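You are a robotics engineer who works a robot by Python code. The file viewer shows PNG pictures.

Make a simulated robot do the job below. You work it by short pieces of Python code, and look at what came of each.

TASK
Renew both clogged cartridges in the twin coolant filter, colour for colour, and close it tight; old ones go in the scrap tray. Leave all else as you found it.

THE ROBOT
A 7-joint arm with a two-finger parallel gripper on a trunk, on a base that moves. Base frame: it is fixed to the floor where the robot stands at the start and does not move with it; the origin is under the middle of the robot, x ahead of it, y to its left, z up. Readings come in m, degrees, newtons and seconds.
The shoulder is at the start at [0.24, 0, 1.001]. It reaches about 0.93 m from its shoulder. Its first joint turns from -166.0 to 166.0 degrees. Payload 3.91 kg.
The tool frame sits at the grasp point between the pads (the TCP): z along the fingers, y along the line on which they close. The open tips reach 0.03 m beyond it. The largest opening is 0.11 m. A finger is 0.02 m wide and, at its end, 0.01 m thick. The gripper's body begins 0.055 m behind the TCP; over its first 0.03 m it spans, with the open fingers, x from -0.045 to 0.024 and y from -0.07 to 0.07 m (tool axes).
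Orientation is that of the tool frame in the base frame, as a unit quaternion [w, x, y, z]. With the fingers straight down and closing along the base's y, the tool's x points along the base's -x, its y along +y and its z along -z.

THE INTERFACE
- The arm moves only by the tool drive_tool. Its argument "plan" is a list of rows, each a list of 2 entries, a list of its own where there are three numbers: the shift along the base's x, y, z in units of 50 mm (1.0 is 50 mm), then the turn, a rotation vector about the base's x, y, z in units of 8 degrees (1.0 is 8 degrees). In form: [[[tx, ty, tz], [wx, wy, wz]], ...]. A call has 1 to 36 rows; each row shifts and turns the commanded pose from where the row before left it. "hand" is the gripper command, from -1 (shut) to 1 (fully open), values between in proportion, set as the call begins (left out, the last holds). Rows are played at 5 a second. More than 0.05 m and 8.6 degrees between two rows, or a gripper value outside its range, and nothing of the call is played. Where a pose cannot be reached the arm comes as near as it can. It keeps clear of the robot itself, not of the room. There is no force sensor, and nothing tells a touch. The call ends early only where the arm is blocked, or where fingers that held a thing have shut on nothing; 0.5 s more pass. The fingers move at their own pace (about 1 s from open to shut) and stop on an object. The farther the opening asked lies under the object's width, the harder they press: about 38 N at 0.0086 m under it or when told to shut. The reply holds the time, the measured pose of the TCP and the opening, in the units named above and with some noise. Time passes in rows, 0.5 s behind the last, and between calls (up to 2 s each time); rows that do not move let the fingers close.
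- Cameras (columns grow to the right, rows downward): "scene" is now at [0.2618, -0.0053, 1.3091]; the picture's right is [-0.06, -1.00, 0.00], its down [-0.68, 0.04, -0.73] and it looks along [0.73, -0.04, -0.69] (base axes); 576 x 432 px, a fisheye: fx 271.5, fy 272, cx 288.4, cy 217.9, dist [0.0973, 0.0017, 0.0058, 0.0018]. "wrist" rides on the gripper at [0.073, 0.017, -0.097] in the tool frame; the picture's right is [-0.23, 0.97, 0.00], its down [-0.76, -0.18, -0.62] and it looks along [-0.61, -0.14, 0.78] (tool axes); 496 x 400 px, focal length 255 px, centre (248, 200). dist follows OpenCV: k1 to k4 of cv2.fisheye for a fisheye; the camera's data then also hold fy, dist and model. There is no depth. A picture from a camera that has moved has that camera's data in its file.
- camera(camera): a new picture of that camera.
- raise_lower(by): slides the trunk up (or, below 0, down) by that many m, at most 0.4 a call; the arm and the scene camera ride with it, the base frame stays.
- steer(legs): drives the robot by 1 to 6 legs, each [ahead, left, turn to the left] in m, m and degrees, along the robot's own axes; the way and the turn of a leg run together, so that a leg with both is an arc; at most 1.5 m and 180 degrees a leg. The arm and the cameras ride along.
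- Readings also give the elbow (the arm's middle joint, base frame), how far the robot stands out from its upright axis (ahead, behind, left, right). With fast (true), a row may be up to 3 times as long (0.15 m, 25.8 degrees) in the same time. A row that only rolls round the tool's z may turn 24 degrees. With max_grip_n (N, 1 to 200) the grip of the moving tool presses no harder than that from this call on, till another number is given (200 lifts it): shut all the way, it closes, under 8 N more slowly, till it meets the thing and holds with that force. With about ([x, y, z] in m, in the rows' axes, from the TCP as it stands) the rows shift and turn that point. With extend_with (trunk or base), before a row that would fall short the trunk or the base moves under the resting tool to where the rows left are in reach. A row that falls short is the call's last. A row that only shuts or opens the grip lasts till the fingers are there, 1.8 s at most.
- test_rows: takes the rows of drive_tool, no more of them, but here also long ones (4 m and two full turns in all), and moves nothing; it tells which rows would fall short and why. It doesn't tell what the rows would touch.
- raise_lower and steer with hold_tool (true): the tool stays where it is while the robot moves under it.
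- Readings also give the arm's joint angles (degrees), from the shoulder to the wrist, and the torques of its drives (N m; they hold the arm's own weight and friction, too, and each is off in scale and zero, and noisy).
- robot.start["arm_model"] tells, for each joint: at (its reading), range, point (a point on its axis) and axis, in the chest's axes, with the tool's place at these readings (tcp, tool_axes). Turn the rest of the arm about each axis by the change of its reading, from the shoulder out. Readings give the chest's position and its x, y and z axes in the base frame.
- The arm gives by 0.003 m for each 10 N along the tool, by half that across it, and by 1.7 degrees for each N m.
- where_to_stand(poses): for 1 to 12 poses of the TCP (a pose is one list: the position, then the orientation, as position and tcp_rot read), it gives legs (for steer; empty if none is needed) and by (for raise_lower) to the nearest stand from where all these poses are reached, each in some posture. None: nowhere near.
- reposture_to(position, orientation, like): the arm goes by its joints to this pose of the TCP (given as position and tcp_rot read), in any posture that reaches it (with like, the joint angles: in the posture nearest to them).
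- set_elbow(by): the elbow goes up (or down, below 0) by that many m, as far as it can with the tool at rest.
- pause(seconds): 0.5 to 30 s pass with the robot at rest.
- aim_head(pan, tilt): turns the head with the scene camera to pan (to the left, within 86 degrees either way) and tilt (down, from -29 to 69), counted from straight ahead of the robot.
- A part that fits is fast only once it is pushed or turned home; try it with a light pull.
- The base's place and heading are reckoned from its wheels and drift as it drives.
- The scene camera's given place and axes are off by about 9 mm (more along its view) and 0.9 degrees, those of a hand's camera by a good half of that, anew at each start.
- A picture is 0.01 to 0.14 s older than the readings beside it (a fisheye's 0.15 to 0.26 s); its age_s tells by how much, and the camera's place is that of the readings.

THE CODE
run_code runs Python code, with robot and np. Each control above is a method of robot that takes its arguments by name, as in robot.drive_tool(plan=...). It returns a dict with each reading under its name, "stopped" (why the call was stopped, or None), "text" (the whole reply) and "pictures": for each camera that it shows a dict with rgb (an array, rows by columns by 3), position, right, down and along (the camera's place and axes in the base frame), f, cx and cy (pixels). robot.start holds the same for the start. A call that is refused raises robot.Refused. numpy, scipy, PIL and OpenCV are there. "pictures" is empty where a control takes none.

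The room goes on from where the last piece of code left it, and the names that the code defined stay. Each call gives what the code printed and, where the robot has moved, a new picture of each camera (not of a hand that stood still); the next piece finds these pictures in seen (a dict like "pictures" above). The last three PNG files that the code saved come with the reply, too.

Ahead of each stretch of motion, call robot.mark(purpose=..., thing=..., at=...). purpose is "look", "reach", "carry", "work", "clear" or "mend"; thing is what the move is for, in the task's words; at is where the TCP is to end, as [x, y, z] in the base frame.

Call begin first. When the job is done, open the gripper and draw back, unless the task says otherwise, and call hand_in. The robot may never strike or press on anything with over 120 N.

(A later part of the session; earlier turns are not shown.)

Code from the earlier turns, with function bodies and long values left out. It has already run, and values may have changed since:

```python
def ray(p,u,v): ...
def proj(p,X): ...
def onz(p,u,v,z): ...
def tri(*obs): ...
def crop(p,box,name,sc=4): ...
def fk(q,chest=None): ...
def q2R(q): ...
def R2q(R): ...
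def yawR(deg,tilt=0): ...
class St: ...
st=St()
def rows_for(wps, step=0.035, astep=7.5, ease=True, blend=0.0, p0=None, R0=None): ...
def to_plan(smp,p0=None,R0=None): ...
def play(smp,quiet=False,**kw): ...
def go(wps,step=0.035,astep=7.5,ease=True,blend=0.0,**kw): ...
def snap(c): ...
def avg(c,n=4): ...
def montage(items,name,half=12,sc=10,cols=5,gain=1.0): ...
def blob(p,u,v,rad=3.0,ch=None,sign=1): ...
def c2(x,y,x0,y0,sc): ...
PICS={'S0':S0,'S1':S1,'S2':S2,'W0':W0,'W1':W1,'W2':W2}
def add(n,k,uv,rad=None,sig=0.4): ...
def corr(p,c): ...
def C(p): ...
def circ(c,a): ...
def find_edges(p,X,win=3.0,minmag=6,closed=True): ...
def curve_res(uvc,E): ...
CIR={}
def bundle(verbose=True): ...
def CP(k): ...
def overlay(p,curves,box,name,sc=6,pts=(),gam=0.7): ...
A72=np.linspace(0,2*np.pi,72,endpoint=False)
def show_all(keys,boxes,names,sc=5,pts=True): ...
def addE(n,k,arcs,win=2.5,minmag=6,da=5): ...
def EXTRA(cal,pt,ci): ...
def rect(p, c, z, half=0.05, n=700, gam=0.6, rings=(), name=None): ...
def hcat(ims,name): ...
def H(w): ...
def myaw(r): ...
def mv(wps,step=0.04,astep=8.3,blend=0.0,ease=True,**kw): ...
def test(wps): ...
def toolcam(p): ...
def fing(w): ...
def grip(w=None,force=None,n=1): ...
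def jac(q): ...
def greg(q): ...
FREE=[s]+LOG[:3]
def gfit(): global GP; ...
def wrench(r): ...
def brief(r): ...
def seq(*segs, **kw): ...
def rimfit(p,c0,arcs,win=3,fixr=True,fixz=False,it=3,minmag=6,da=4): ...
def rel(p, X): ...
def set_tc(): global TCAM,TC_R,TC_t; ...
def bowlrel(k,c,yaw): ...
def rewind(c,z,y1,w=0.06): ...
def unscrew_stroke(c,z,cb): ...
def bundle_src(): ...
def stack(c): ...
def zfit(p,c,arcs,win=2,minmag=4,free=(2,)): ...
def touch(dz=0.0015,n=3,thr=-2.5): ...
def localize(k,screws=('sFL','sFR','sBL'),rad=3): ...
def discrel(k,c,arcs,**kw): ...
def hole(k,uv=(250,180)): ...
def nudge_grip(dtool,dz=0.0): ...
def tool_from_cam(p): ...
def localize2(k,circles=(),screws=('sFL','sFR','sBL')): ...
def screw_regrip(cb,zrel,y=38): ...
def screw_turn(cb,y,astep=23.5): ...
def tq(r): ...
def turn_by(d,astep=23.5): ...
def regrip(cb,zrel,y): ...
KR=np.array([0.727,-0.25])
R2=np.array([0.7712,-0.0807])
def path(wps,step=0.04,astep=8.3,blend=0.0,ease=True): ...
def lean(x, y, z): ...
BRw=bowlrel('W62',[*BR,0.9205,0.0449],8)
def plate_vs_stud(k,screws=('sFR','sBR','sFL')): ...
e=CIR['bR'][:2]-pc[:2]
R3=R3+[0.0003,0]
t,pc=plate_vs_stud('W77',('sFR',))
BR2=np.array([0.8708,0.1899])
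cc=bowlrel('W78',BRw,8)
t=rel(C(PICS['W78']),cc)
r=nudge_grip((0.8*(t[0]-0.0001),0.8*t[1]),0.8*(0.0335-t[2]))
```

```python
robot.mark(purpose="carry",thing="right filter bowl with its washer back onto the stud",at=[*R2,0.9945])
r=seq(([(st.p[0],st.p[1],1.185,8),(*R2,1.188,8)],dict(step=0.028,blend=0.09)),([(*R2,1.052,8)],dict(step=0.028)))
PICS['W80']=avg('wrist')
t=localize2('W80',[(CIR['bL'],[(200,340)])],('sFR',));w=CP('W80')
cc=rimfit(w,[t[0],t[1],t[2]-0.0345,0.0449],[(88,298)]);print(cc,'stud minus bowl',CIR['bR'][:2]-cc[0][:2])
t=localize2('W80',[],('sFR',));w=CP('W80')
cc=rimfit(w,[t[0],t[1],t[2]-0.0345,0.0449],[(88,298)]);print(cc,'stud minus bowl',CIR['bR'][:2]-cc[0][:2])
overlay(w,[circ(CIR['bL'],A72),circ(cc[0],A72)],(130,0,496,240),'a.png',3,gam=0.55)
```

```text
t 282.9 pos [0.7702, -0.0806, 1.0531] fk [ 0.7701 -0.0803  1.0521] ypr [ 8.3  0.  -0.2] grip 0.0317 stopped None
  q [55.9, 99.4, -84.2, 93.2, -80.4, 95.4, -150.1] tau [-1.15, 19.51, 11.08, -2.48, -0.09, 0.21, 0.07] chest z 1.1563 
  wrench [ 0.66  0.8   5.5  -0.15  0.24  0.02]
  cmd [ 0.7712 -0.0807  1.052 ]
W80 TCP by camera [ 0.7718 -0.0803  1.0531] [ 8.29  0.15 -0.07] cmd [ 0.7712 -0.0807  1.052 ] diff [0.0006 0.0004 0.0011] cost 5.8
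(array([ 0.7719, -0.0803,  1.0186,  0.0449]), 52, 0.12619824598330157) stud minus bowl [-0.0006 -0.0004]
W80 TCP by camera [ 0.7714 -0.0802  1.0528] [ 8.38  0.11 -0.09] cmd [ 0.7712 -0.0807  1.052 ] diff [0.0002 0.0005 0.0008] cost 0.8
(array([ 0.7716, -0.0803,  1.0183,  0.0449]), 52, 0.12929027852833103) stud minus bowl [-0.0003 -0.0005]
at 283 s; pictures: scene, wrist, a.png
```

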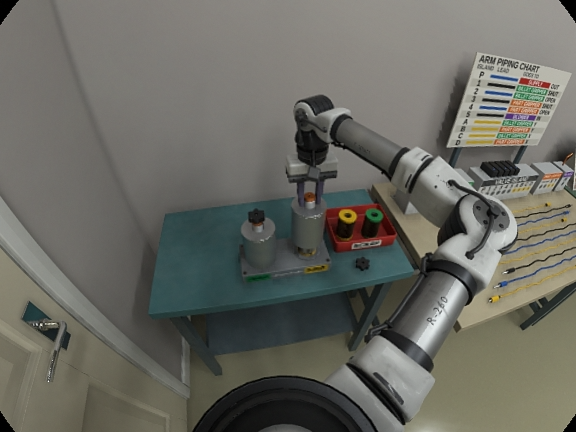

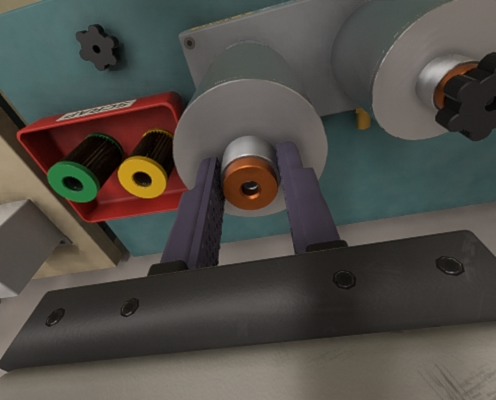

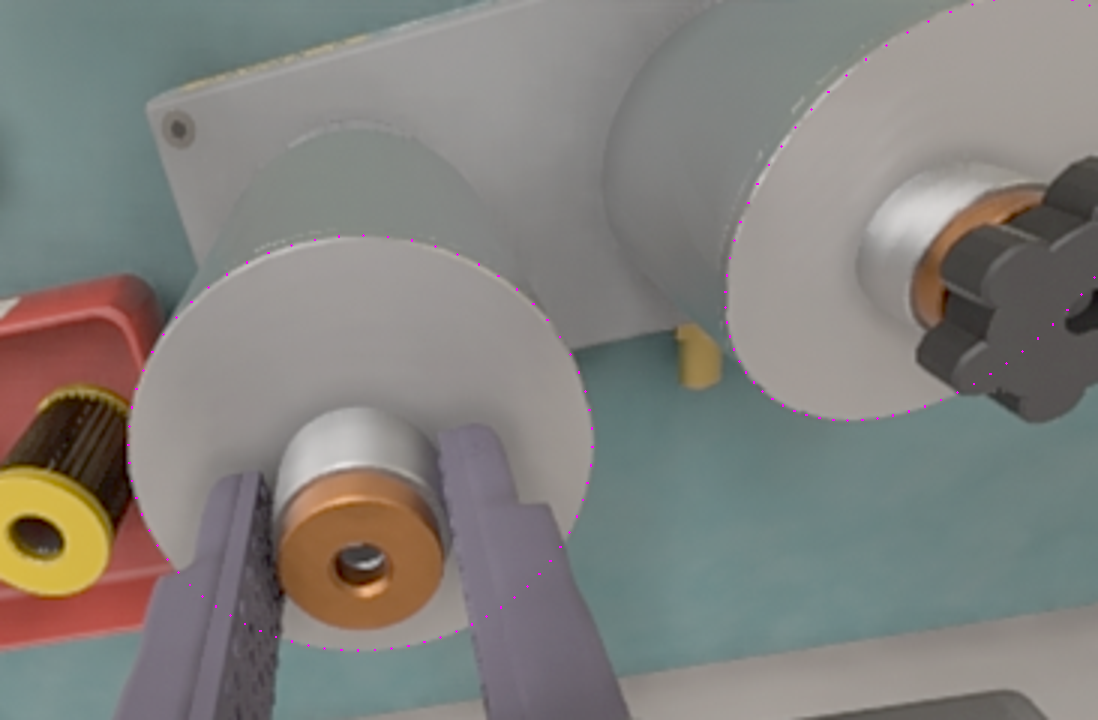

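```python
st.p=st.p+[0.0003,0.0003,0.0008]
r=mv([(*R2,1.035,8)],step=0.006,ease=False)
assert wrench(r)[2]>-3
r=seq(([(*R2,1.001,8)],dict(step=0.007,ease=False)),([(*R2,0.9927,8)],dict(step=0.0042,ease=False)))
PICS['W81']=avg('wrist')
hcat([overlay(CP(k),[],(160,20,340,250),None,4,gam=0.55) for k in('W59','W81')],'a.png')
```

```text
t 283.8 pos [0.7694, -0.0813, 1.035] fk [ 0.7698 -0.0804  1.0353] ypr [ 8.3  0.  -0.2] grip 0.0317 stopped None
  q [56.3, 98.1, -85.5, 94.3, -81.7, 94.0, -149.7] tau [0.13, 18.9, 11.23, -1.89, -0.1, 0.13, 0.07] chest z 1.1576 
  wrench [-1.27 -0.23  4.78  0.08 -0.16  0.02]
  cmd [ 0.7712 -0.0807  1.035 ]
t 285.4 pos [0.7697, -0.0814, 0.9941] fk [ 0.7707 -0.0806  0.996 ] ypr [ 8.3 -0.1 -0.2] grip 0.0317 stopped None
  q [56.3, 95.3, -88.6, 95.1, -84.8, 91.1, -149.4] tau [-0.66, 17.8, 10.72, -1.24, -0.06, -0.05, 0.07] chest z 1.1578 
  wrench [-0.43  0.93  2.5   0.01 -0.11  0.02]
  cmd [ 0.7712 -0.0807  0.9927]
at 285 s; pictures: scene, wrist, a.png
```

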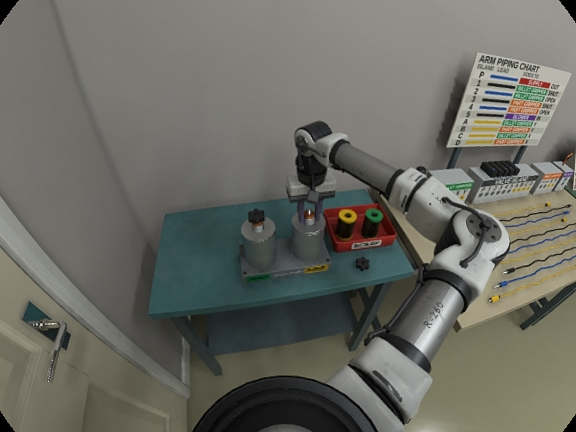

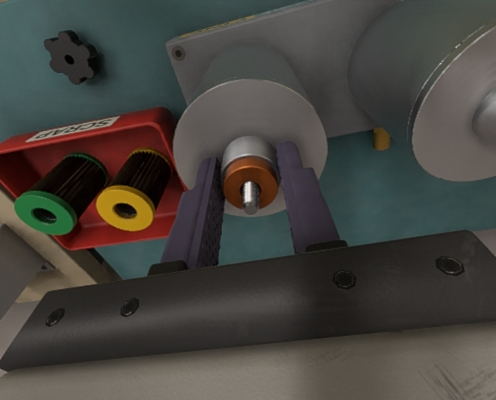

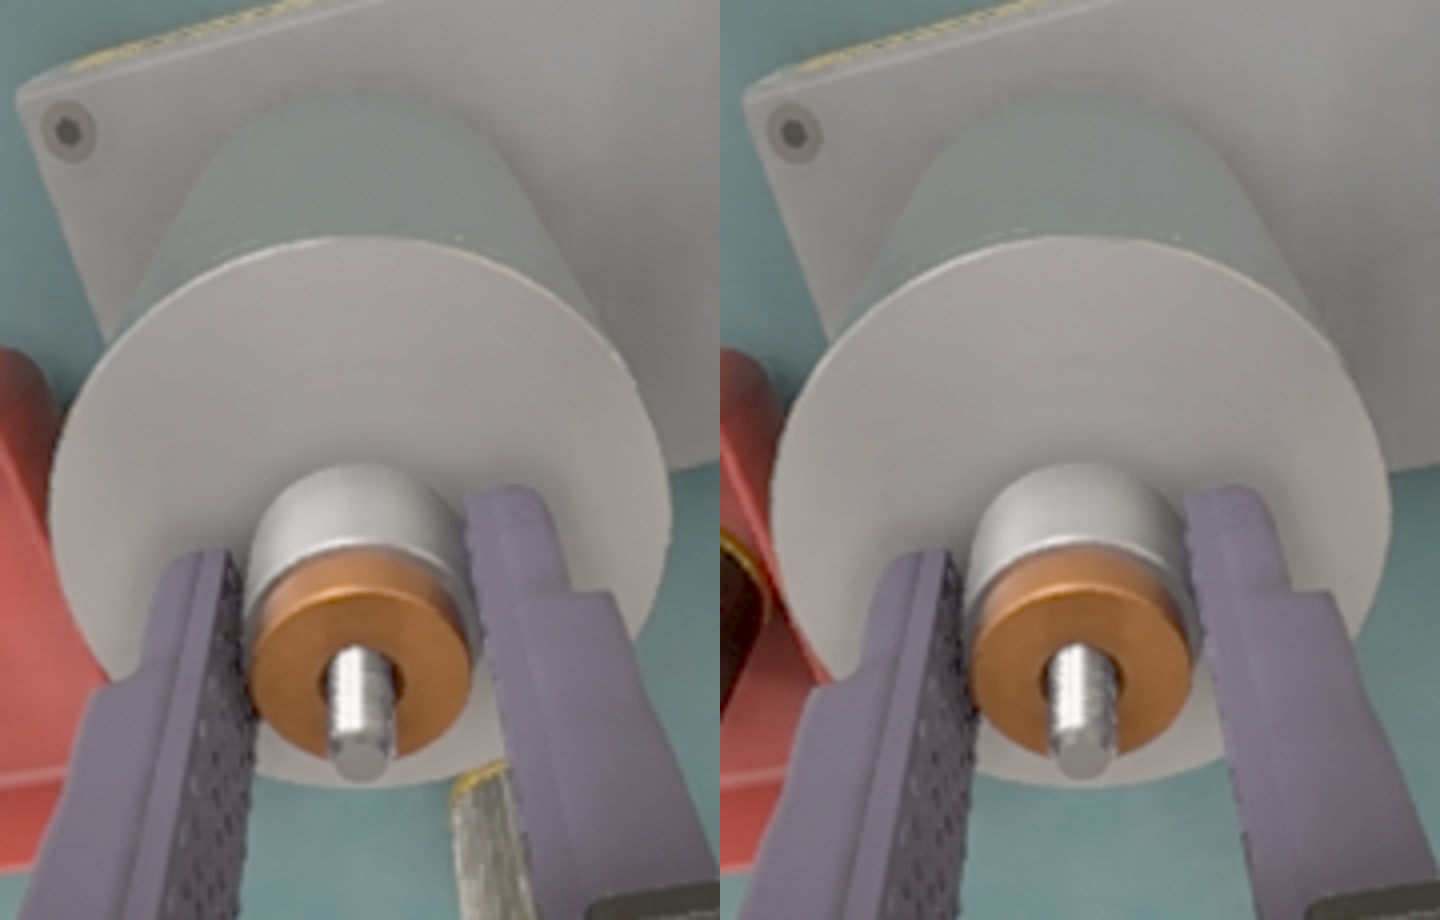

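```python
r=touch(0.0012,2,0.5)
robot.mark(purpose="clear",thing="right filter bowl",at=[*R2,1.06])
r=grip(0.06)
PICS['W82']=avg('wrist');st.p=localize2('W82',[(CIR['bR'],[(88,298)])],('sFR',))
KR2=KR+[0.0006,0.0]
robot.mark(purpose="reach",thing="right star knob",at=[*KR2,0.8338])
r=seq(([(*R2,1.068,8),(*KR2,1.04,-15),(*KR2,0.85,-15)],dict(step=0.042,blend=0.055)),([(*KR2,0.8338,-15)],dict(step=0.009,ease=False)))
FREE.append(r);gfit()
PICS['W83']=avg('wrist');X=hole('W83')
hcat([overlay(CP(k),[],(170,80,340,270),None,4,gam=0.55) for k in('W56','W83')],'a.png')
```

```text
t 285.8 pos [0.7698, -0.0815, 0.9941] fk [ 0.7706 -0.0807  0.9958] ypr [ 8.3 -0.1 -0.2] grip 0.0317 stopped None
  q [56.3, 95.3, -88.6, 95.1, -84.8, 91.0, -149.5] tau [-1.0, 16.3, 8.65, -1.5, -0.02, -0.01, 0.01] chest z 1.1576 
  wrench [ 0.71  0.8  -2.21  0.03  0.14  0.08]
  cmd [ 0.7712 -0.0807  0.9915]
t 286.6 pos [0.7701, -0.081, 0.9912] fk [ 0.7698 -0.0813  0.9916] ypr [ 8.3  0.  -0.2] grip 0.06 stopped None
  q [56.4, 95.0, -88.9, 95.2, -85.0, 90.8, -149.4] tau [-0.15, 17.56, 9.8, -1.29, -0.19, -0.01, 0.09] chest z 1.1575 
  wrench [-0.58  0.18  0.69  0.02 -0.18  0.  ]
  cmd [ 0.7712 -0.0807  0.9915]
W82 TCP by camera [ 0.7709 -0.0805  0.991 ] [ 8.33  0.09 -0.16] cmd [ 0.7712 -0.0807  0.9915] diff [-0.0003  0.0002 -0.0005] cost 14.6
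t 289.9 pos [0.7277, -0.2502, 0.8341] fk [ 0.7281 -0.2495  0.8346] ypr [-14.8  -0.   -0.1] grip 0.06 stopped None
  q [72.1, 83.8, -101.0, 89.7, -96.4, 79.1, -146.5] tau [-0.17, 18.62, 9.34, -0.95, -0.12, 0.21, 0.04] chest z 1.1575 
  wrench [ 0.62 -1.22  0.87  0.22  0.23  0.04]
  cmd [ 0.7276 -0.25    0.8338]
W83 hole px 249.93 180.22 tool xy if z=14.2 [-0.0007 -0.0001]
at 290 s; pictures: scene, wrist, a.png
```

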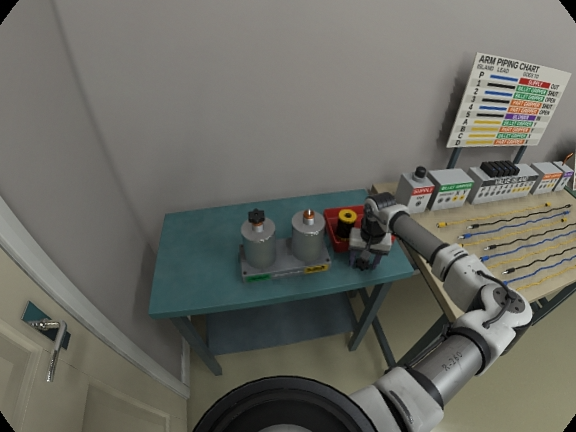

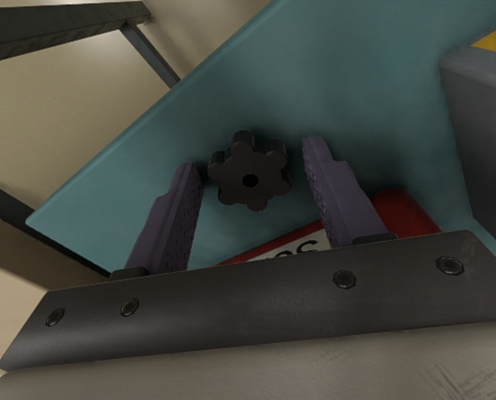

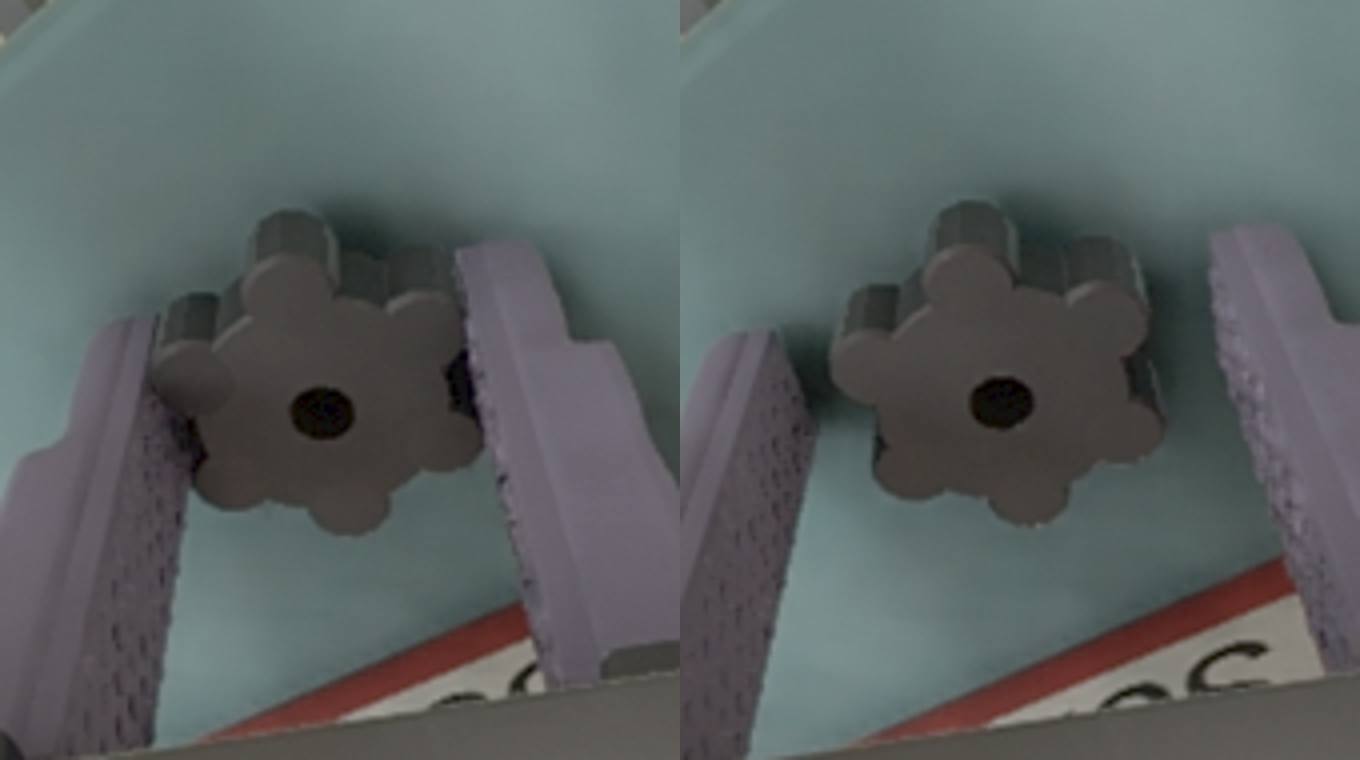

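```python
r=grip()
assert abs(r['grip_width']-0.0403)<0.0015
robot.mark(purpose="carry",thing="right star knob back onto the stud",at=[*R2,1.027])
r=seq(([(*st.p[:2],1.08,5),(*R2,1.08,24),(*R2,1.047,24)],dict(step=0.04,blend=0.07)))
FREE.append(r);gfit()
PICS['W84']=avg('wrist');hole('W84');bowlrel('W84',CIR['bR'],24)
t=localize2('W84',[(CIR['bR'],[(104,314)])],('sFR','sFL'))
hcat([overlay(CP(k),[],(170,60,340,250),None,4,gam=0.55) for k in('W55','W84')],'a.png')
```

```text
t 291.2 pos [0.7275, -0.2505, 0.836] fk [ 0.7281 -0.2498  0.8346] ypr [-14.8  -0.   -0.1] grip 0.0405 stopped None
  q [72.1, 83.8, -101.0, 89.6, -96.3, 79.1, -146.6] tau [-0.54, 17.32, 8.81, -0.44, -0.11, 0.09, 0.11] chest z 1.1575 
  wrench [ 0.44  0.11 -1.16  0.03  0.09 -0.02]
  cmd [ 0.7276 -0.25    0.8338]
t 294.3 pos [0.7698, -0.0825, 1.0473] fk [ 0.7703 -0.0823  1.0492] ypr [24.  -0.2  0.2] grip 0.0405 stopped None
  q [56.5, 99.6, -84.9, 93.6, -80.0, 94.2, -166.0] tau [-0.68, 16.85, 9.19, -2.02, -0.14, 0.09, 0.01] chest z 1.1573 
  wrench [ 0.19  0.38 -0.51 -0.03  0.05  0.08]
  cmd [ 0.7712 -0.0807  1.047 ]
W84 hole px 249.05 178.24 tool xy if z=14.2 [ 0.0007 -0.0003]
W84 bowl [ 0.7712 -0.081   0.9606  0.0449] in tool [-0.0014  0.0003  0.0884] 53 0.14
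W84 TCP by camera [ 0.7701 -0.0817  1.0479] [23.97 -0.1   0.01] cmd [ 0.7712 -0.0807  1.047 ] diff [-0.0011 -0.001   0.0009] cost 6.9
at 294 s; pictures: scene, wrist, a.png
```

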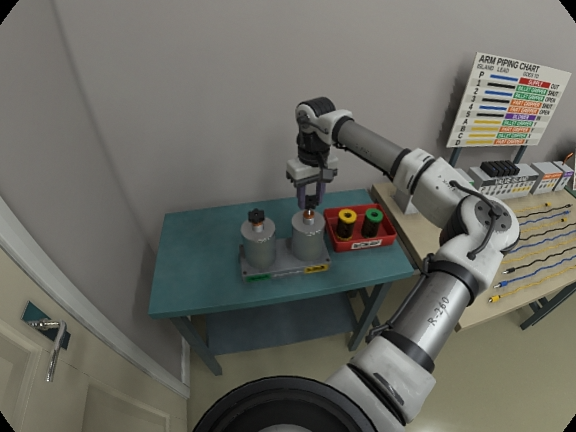

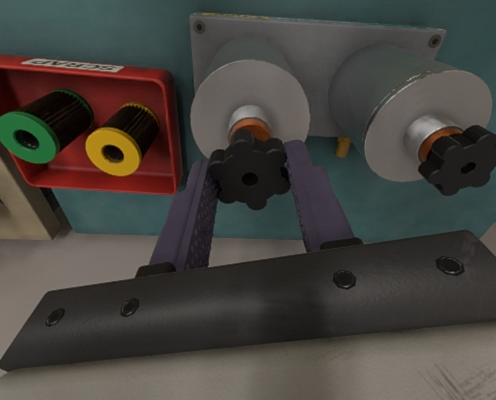

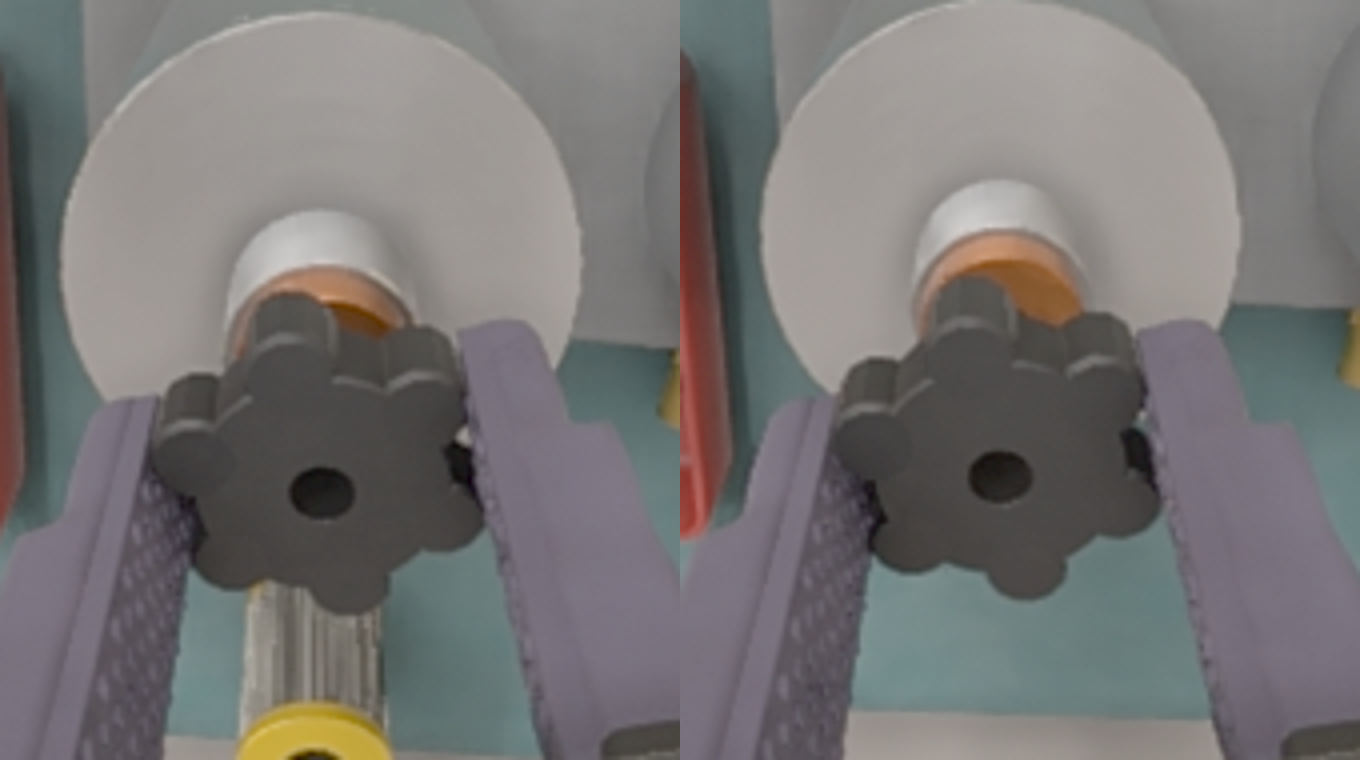

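```python
st.p=t.copy();R4=np.array([0.7717,-0.0806])
r=mv([(*R4,1.044,24),(*R4,1.034,24)],step=0.0035,ease=False)
PICS['W85']=avg('wrist');t=localize2('W85',[(CIR['bR'],[(104,314)])],('sFR','sFL'))
if wrench(r)[2]>-4:
    r=mv([(*R4,1.0268,24)],step=0.0036,ease=False)
    PICS['W86']=avg('wrist');t=localize2('W86',[(CIR['bR'],[(104,314)])],('sFR','sFL'));hole('W86');bowlrel('W86',CIR['bR'],24)
```

```text
t 295.7 pos [0.7716, -0.0808, 1.0338] fk [ 0.7725 -0.0803  1.0353] ypr [23.9 -0.   0.1] grip 0.0405 stopped None
  q [56.0, 98.7, -86.1, 93.6, -81.0, 93.3, -165.7] tau [-1.85, 17.2, 9.58, -2.24, -0.08, -0.52, 0.1] chest z 1.1573 
  wrench [ 3.06  2.13 -0.34  0.02  0.18 -0.01]
  cmd [ 0.7717 -0.0806  1.034 ]
W85 TCP by camera [ 0.7722 -0.0799  1.0337] [23.93  0.    0.02] cmd [ 0.7717 -0.0806  1.034 ] diff [ 0.0005  0.0007 -0.0003] cost 8.8
t 296.4 pos [0.7717, -0.0802, 1.0284] fk [ 0.7715 -0.0805  1.029 ] ypr [23.9 -0.1  0.1] grip 0.0405 stopped None
  q [56.2, 98.2, -86.5, 94.1, -81.6, 92.8, -165.6] tau [-2.13, 16.31, 8.81, -1.93, 0.23, 0.01, 0.04] chest z 1.1574 
  wrench [ 1.57  2.15 -1.5  -0.05  0.44  0.04]
  cmd [ 0.7717 -0.0806  1.0268]
W86 TCP by camera [ 0.7718 -0.0803  1.028 ] [23.91 -0.09 -0.16] cmd [ 0.7717 -0.0806  1.0268] diff [0.0001 0.0003 0.0012] cost 5.7
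W86 hole px 249.01 178.44 tool xy if z=14.2 [ 0.0005 -0.0004]
W86 bowl [ 0.7709 -0.0813  0.9592  0.0449] in tool [ 0.0007 -0.      0.0684] 52 0.12
at 296 s; pictures: scene, wrist
```

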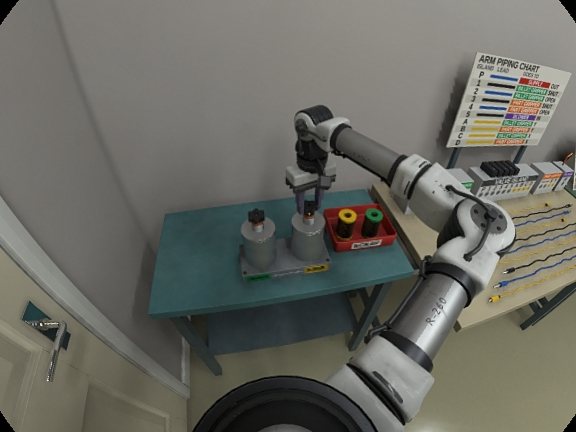

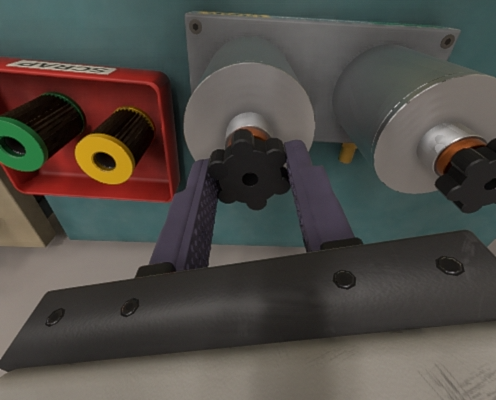

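```python
robot.mark(purpose="work",thing="screw the right star knob tight",at=[*R2,1.022])
R4=np.array([0.7714,-0.0809])
r=seq(([(*R4,1.026,24)],dict(step=0.003,ease=False)),([(*R4,1.026,-276)],dict(astep=21)))
PICS['W87']=avg('wrist');cc=bowlrel('W87',CIR['bR'],-276);hole('W87')
assert tq(r)<0.2 and not r['stopped']
for zrel in (0.066,0.065,0.064):
    regrip(CIR['bR'],zrel,24);r=screw_turn(CIR['bR'],-276);print('=====')
    if tq(r)>0.2 or r['stopped']: break
PICS['W88']=avg('wrist',6)
montage([(k,PICS[k],250,181) for k in ('W54','W48','W87','W88')],'a.png',half=13,sc=10,gain=3.0)
hcat([overlay(CP(k),[],(170,80,340,270),None,4,gam=0.55) for k in('W48','W88')],'b.png')
```

```text
t 300.1 pos [0.7717, -0.0817, 1.027] fk [ 0.7714 -0.0809  1.0281] ypr [84.  -0.1 -0.1] grip 0.0405 stopped None
  q [55.9, 109.1, -96.9, 94.1, -71.3, 82.1, 131.8] tau [-2.31, 15.19, 8.1, -2.47, 0.54, -0.24, 0.1] chest z 1.1573 
  wrench [ 0.61  3.29 -3.52  0.1   0.25 -0.02]
  cmd [ 0.7714 -0.0809  1.026 ]
W87 bowl [ 0.7719 -0.0811  0.96    0.0449] in tool [0.0005 0.0001 0.0679] 52 0.14
W87 hole px 250.03 178.49 tool xy if z=14.2 [0.0004 0.0001]
Wx bowl [ 0.772  -0.082   0.96    0.0449] in tool [ 0.0015 -0.0005  0.0671] 53 0.13
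grip 0.0403 [ 0.2  0.9 -0.2 -0.2  0.  -0.1]
t 308.7 pos [0.7712, -0.0815, 1.0244] fk [ 0.7718 -0.0824  1.0252] ypr [84.2 -0.1 -0.1] grip 0.0403 stopped None
  q [56.1, 108.1, -96.4, 94.2, -72.3, 82.5, 131.8] tau [0.03, 16.69, 9.54, -3.22, -0.21, -0.05, 0.15] chest z 1.1577 
  wrench [-0.45  0.08  0.38  0.06 -0.19 -0.06]
  cmd [ 0.7706 -0.0817  1.0251]
Wy bowl [ 0.771  -0.0815  0.9586  0.0449] in tool [-0.0001  0.0001  0.065 ] 51 0.14
Wy hole px 250.36 181.48 tool xy if z=14.2 [-0.0015 -0.0001]
=====
Wx bowl [ 0.7708 -0.0819  0.9589  0.0449] in tool [ 0.     -0.0002  0.0651] 53 0.13
grip 0.0403 [-0.1 -0.3 -0.3  0.   0.   0. ]
t 317.0 pos [0.7709, -0.0828, 1.0238] fk [ 0.7715 -0.082   1.0249] ypr [84.3  0.2 -0.2] grip 0.0403 stopped None
  q [56.1, 107.9, -96.3, 94.3, -72.5, 82.6, 131.9] tau [-0.67, 18.48, 9.84, -3.38, -0.11, -0.04, 0.14] chest z 1.1582 
  wrench [-0.1   0.78  2.62 -0.04 -0.07 -0.06]
  cmd [ 0.7708 -0.0818  1.0251]
Wy bowl [ 0.7713 -0.0808  0.9599  0.0449] in tool [0.0001 0.0001 0.0642] 51 0.13
Wy hole px 250.15 180.54 tool xy if z=14.2 [-0.0009 -0.0001]
=====
Wx bowl [ 0.7723 -0.0811  0.9597  0.0449] in tool [0.0003 0.0009 0.0655] 53 0.12
grip 0.0404 [-0.5  0.9  0.4 -0.1 -0.1 -0.1]
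t 325.5 pos [0.7698, -0.0817, 1.024] fk [ 0.7715 -0.0822  1.0237] ypr [84.  -0.1 -0.2] grip 0.0404 stopped None
  q [56.3, 107.2, -95.6, 94.5, -73.3, 83.1, 132.4] tau [-0.98, 17.01, 10.11, -2.6, 0.87, 0.35, 0.15] chest z 1.1572 
  wrench [-2.86  1.76  2.93  0.3   0.21 -0.08]
  cmd [ 0.7704 -0.0812  1.0239]
Wy bowl [ 0.7718 -0.0819  0.9591  0.0449] in tool [-0.0001  0.0002  0.0635] 51 0.11
Wy hole px 250.30 182.17 tool xy if z=14.2 [-0.0019 -0.0002]
=====
at 325 s; pictures: scene, wrist, a.png, b.png
```

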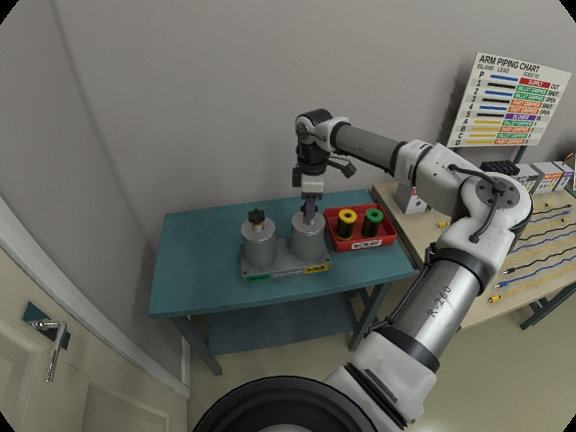

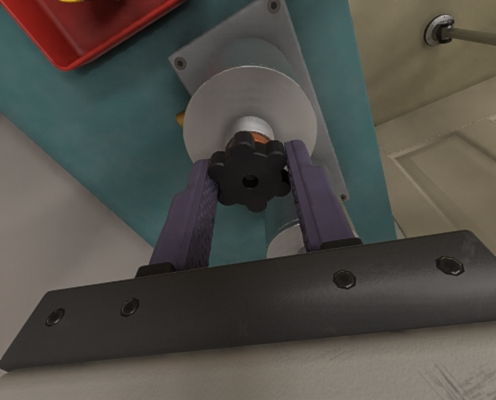

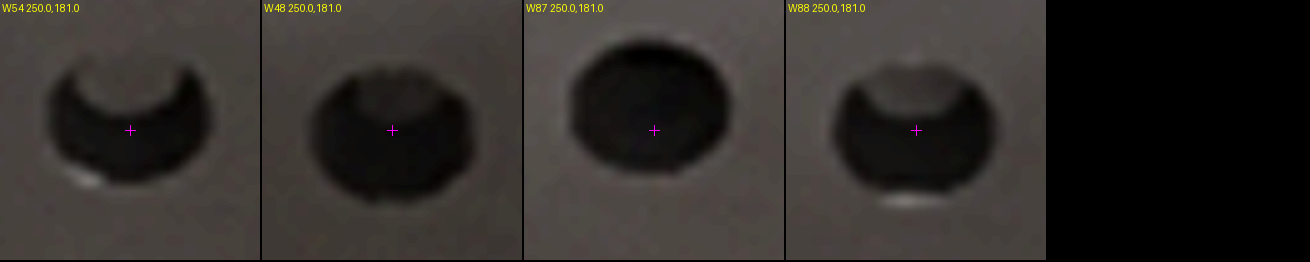

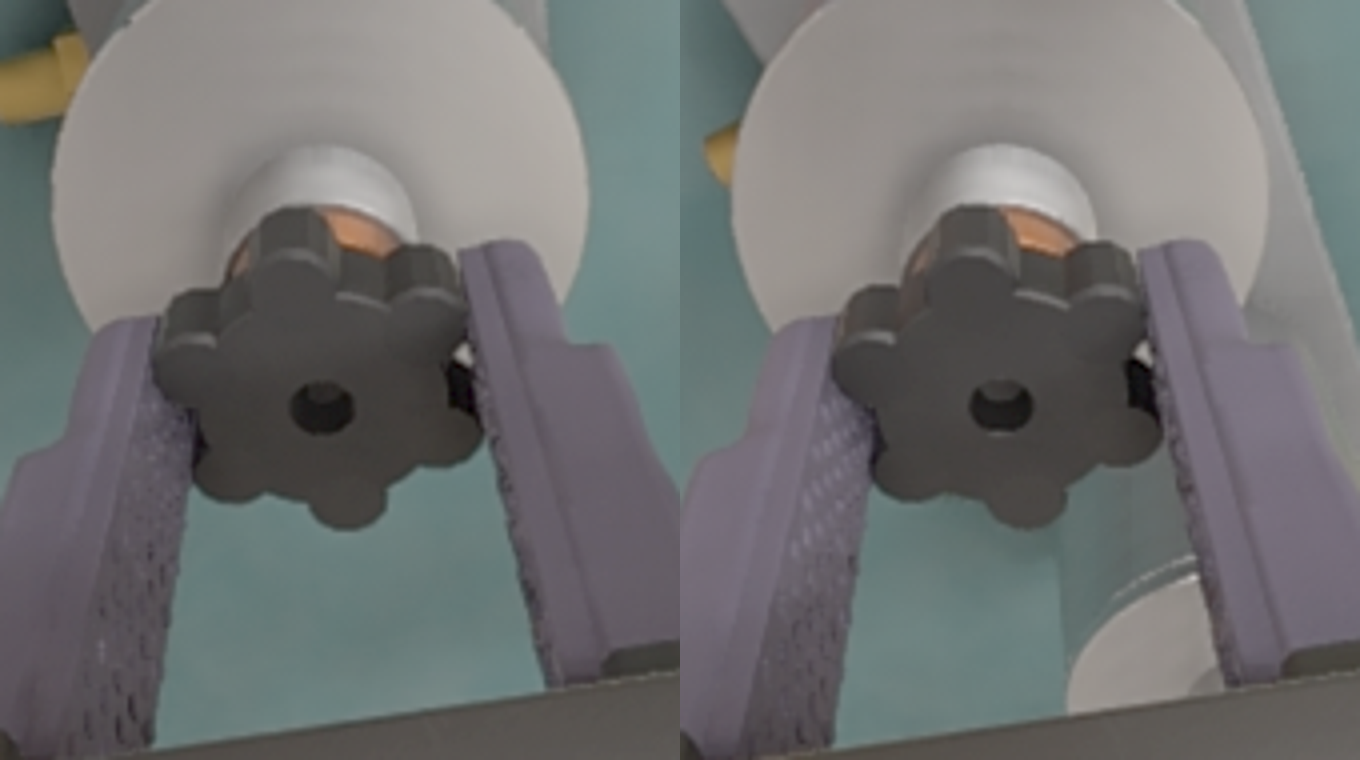

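```python
regrip(CIR['bR'],0.063,24)
r=turn_by(210)
while tq(r)<0.2 and st.yaw>-295 and not r['stopped'] and r['grip_width']<0.0412:
    r=turn_by(18)
while tq(r)<0.8 and st.yaw>-303 and not r['stopped'] and r['grip_width']<0.0415:
    r=turn_by(float(np.clip((0.95-tq(r))/0.045,4,10)))
PICS['W89']=avg('wrist',6);bowlrel('W89',CIR['bR'],st.yaw)
montage([(k,PICS[k],250,182) for k in ('W54','W50','W88','W89')],'a.png',half=13,sc=10,gain=2.5)
```

```text
Wx bowl [ 0.7705 -0.081   0.9594  0.0449] in tool [ 0.0009 -0.0005  0.0635] 53 0.13
grip 0.0404 [ 1.  -0.1  0.2  0.1  0.3 -0. ]
yaw cmd -186.0 meas -186.0 torque 0.09 grip 0.0404 [-6.72 -0.12  3.07  0.09 -0.25 -0.08] None
yaw cmd -204.0 meas -203.9 torque 0.08 grip 0.0404 [-2.23  0.12  1.65 -0.06  0.22 -0.08] None
yaw cmd -222.0 meas -221.6 torque 0.18 grip 0.0404 [-4.94  1.44  2.38 -0.21  0.3  -0.18] None
yaw cmd -240.0 meas -238.8 torque 0.54 grip 0.0404 [-3.45  3.25  1.13 -0.04 -0.2  -0.53] None
yaw cmd -249.2 meas -247.7 torque 0.74 grip 0.0403 [-2.36  1.63  3.29  0.12  0.35 -0.74] None
yaw cmd -254.0 meas -252.0 torque 0.77 grip 0.0403 [-2.58  2.13  3.29  0.09  0.31 -0.77] None
yaw cmd -258.1 meas -256.1 torque 0.90 grip 0.0404 [-3.16  0.1   3.34  0.19  0.25 -0.9 ] None
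W89 bowl [ 0.7716 -0.0817  0.9593  0.0449] in tool [-0.0004  0.0001  0.0626] 51 0.12
at 336 s; pictures: scene, wrist, a.png
```

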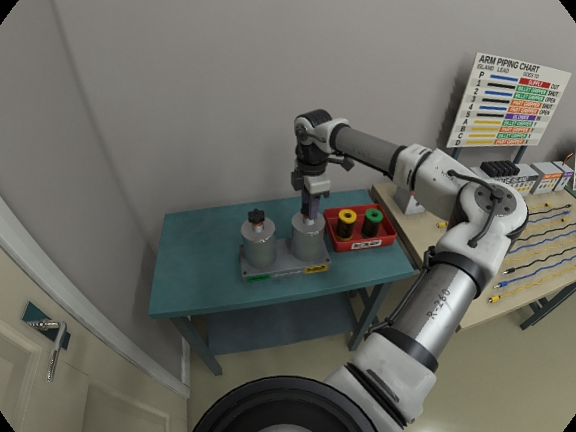

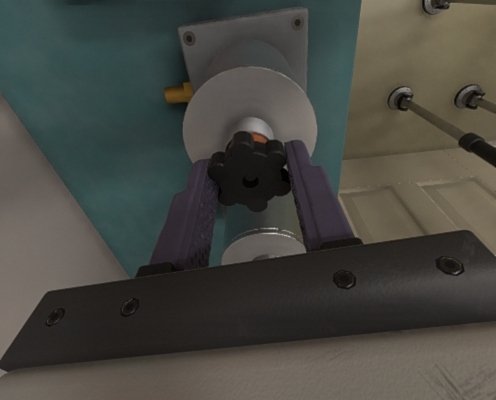

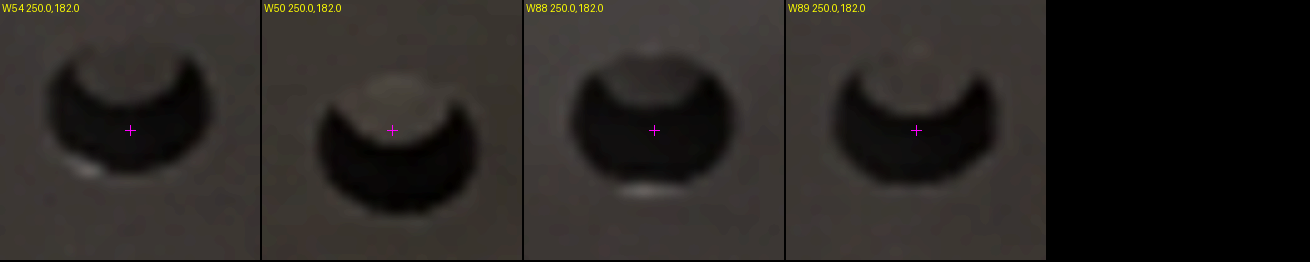

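```python
robot.mark(purpose="clear",thing="twin coolant filter",at=[0.69,-0.08,1.18])
r=grip(0.08)
r=mv([(*st.p[:2],1.10,st.yaw),(0.69,-0.08,1.18,st.yaw)],step=0.035,blend=0.035,hand=1.0)
PICS['S90']=avg('scene',6);PICS['W90']=avg('wrist',4)
hcat([overlay(CP(k),[],(225,185,410,295),None,4,gam=0.8) for k in('S2','S90')],'a.png')
w=CP('W90')
overlay(w,[circ(CIR['bL'],A72),circ(CIR['bR'],A72)],(40,0,400,280),'b.png',4,gam=0.6)
for n in ('bL','bR'): print(n,rimfit(CP('S90'),CIR[n],[(50,150),(240,315)],fixz=True),CIR[n])
```

```text
t 337.1 pos [0.7708, -0.082, 1.0245] fk [ 0.7712 -0.081   1.0244] ypr [102.2   0.2  -0.1] grip 0.0803 stopped None
  q [56.3, 105.1, -93.6, 94.4, -75.3, 85.3, 114.8] tau [-0.4, 17.34, 9.27, -3.29, -0.17, 0.11, 0.14] chest z 1.1578 
  wrench [ 0.52 -0.1   0.73  0.02  0.12 -0.06]
  cmd [ 0.7701 -0.0818  1.0235]
t 339.0 pos [0.6906, -0.0784, 1.182] fk [ 0.6907 -0.0782  1.1824] ypr [102.2   0.2  -0.3] grip 0.1099 stopped None
  q [66.3, 113.9, -74.1, 101.4, -63.3, 99.4, 118.5] tau [-0.51, 13.87, 8.39, -4.15, -0.07, 0.25, 0.06] chest z 1.1574 
  wrench [-0.36  0.01  0.3   0.    0.11  0.02]
  cmd [ 0.69 -0.08  1.18]
bL (array([0.7522, 0.0531, 0.9599, 0.0449]), 45, 0.11981739888832806) [0.7523 0.0538 0.9599 0.0449]
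bR (array([ 0.7715, -0.0811,  0.9599,  0.0449]), 45, 0.11792344176029038) [ 0.7713 -0.0807  0.9599  0.0449]
at 339 s; pictures: scene, wrist, a.png, b.png
```

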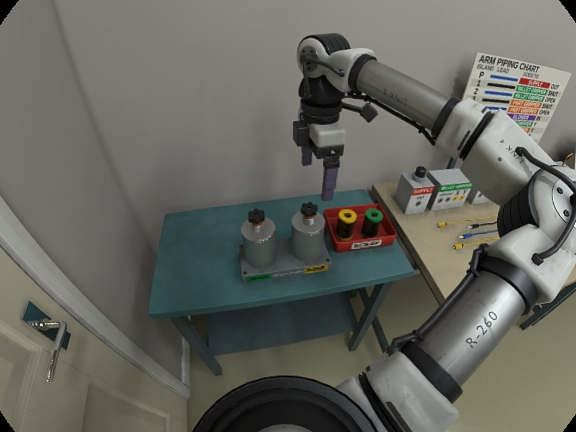

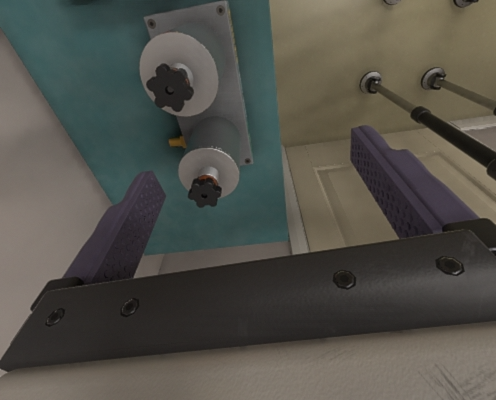

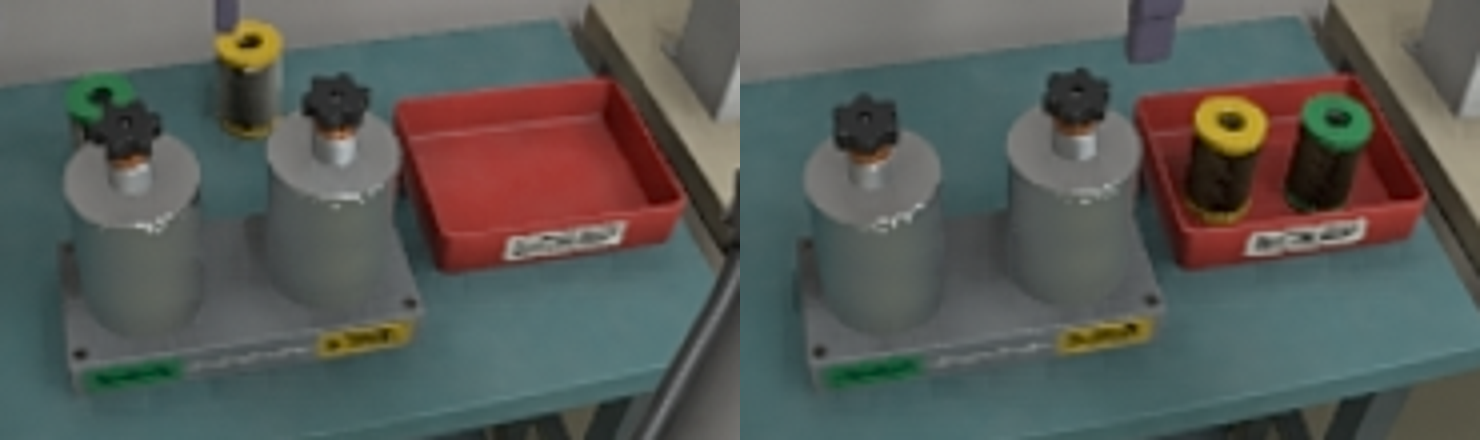

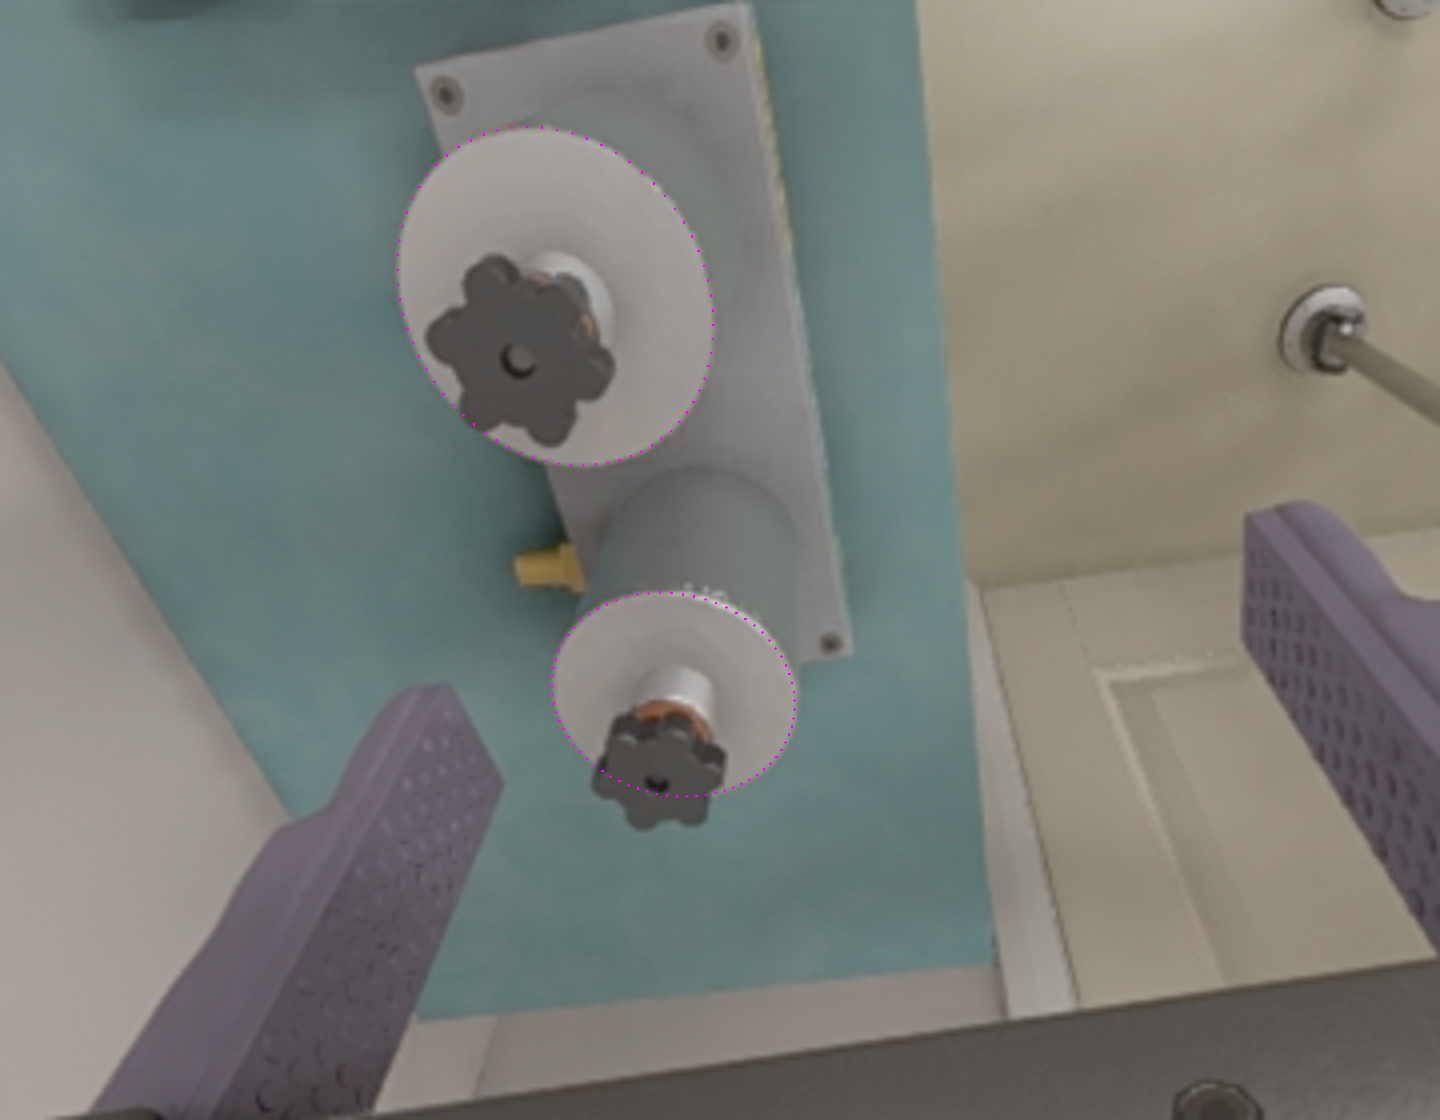

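Request:
hand_in()

```text
Handed in.
```

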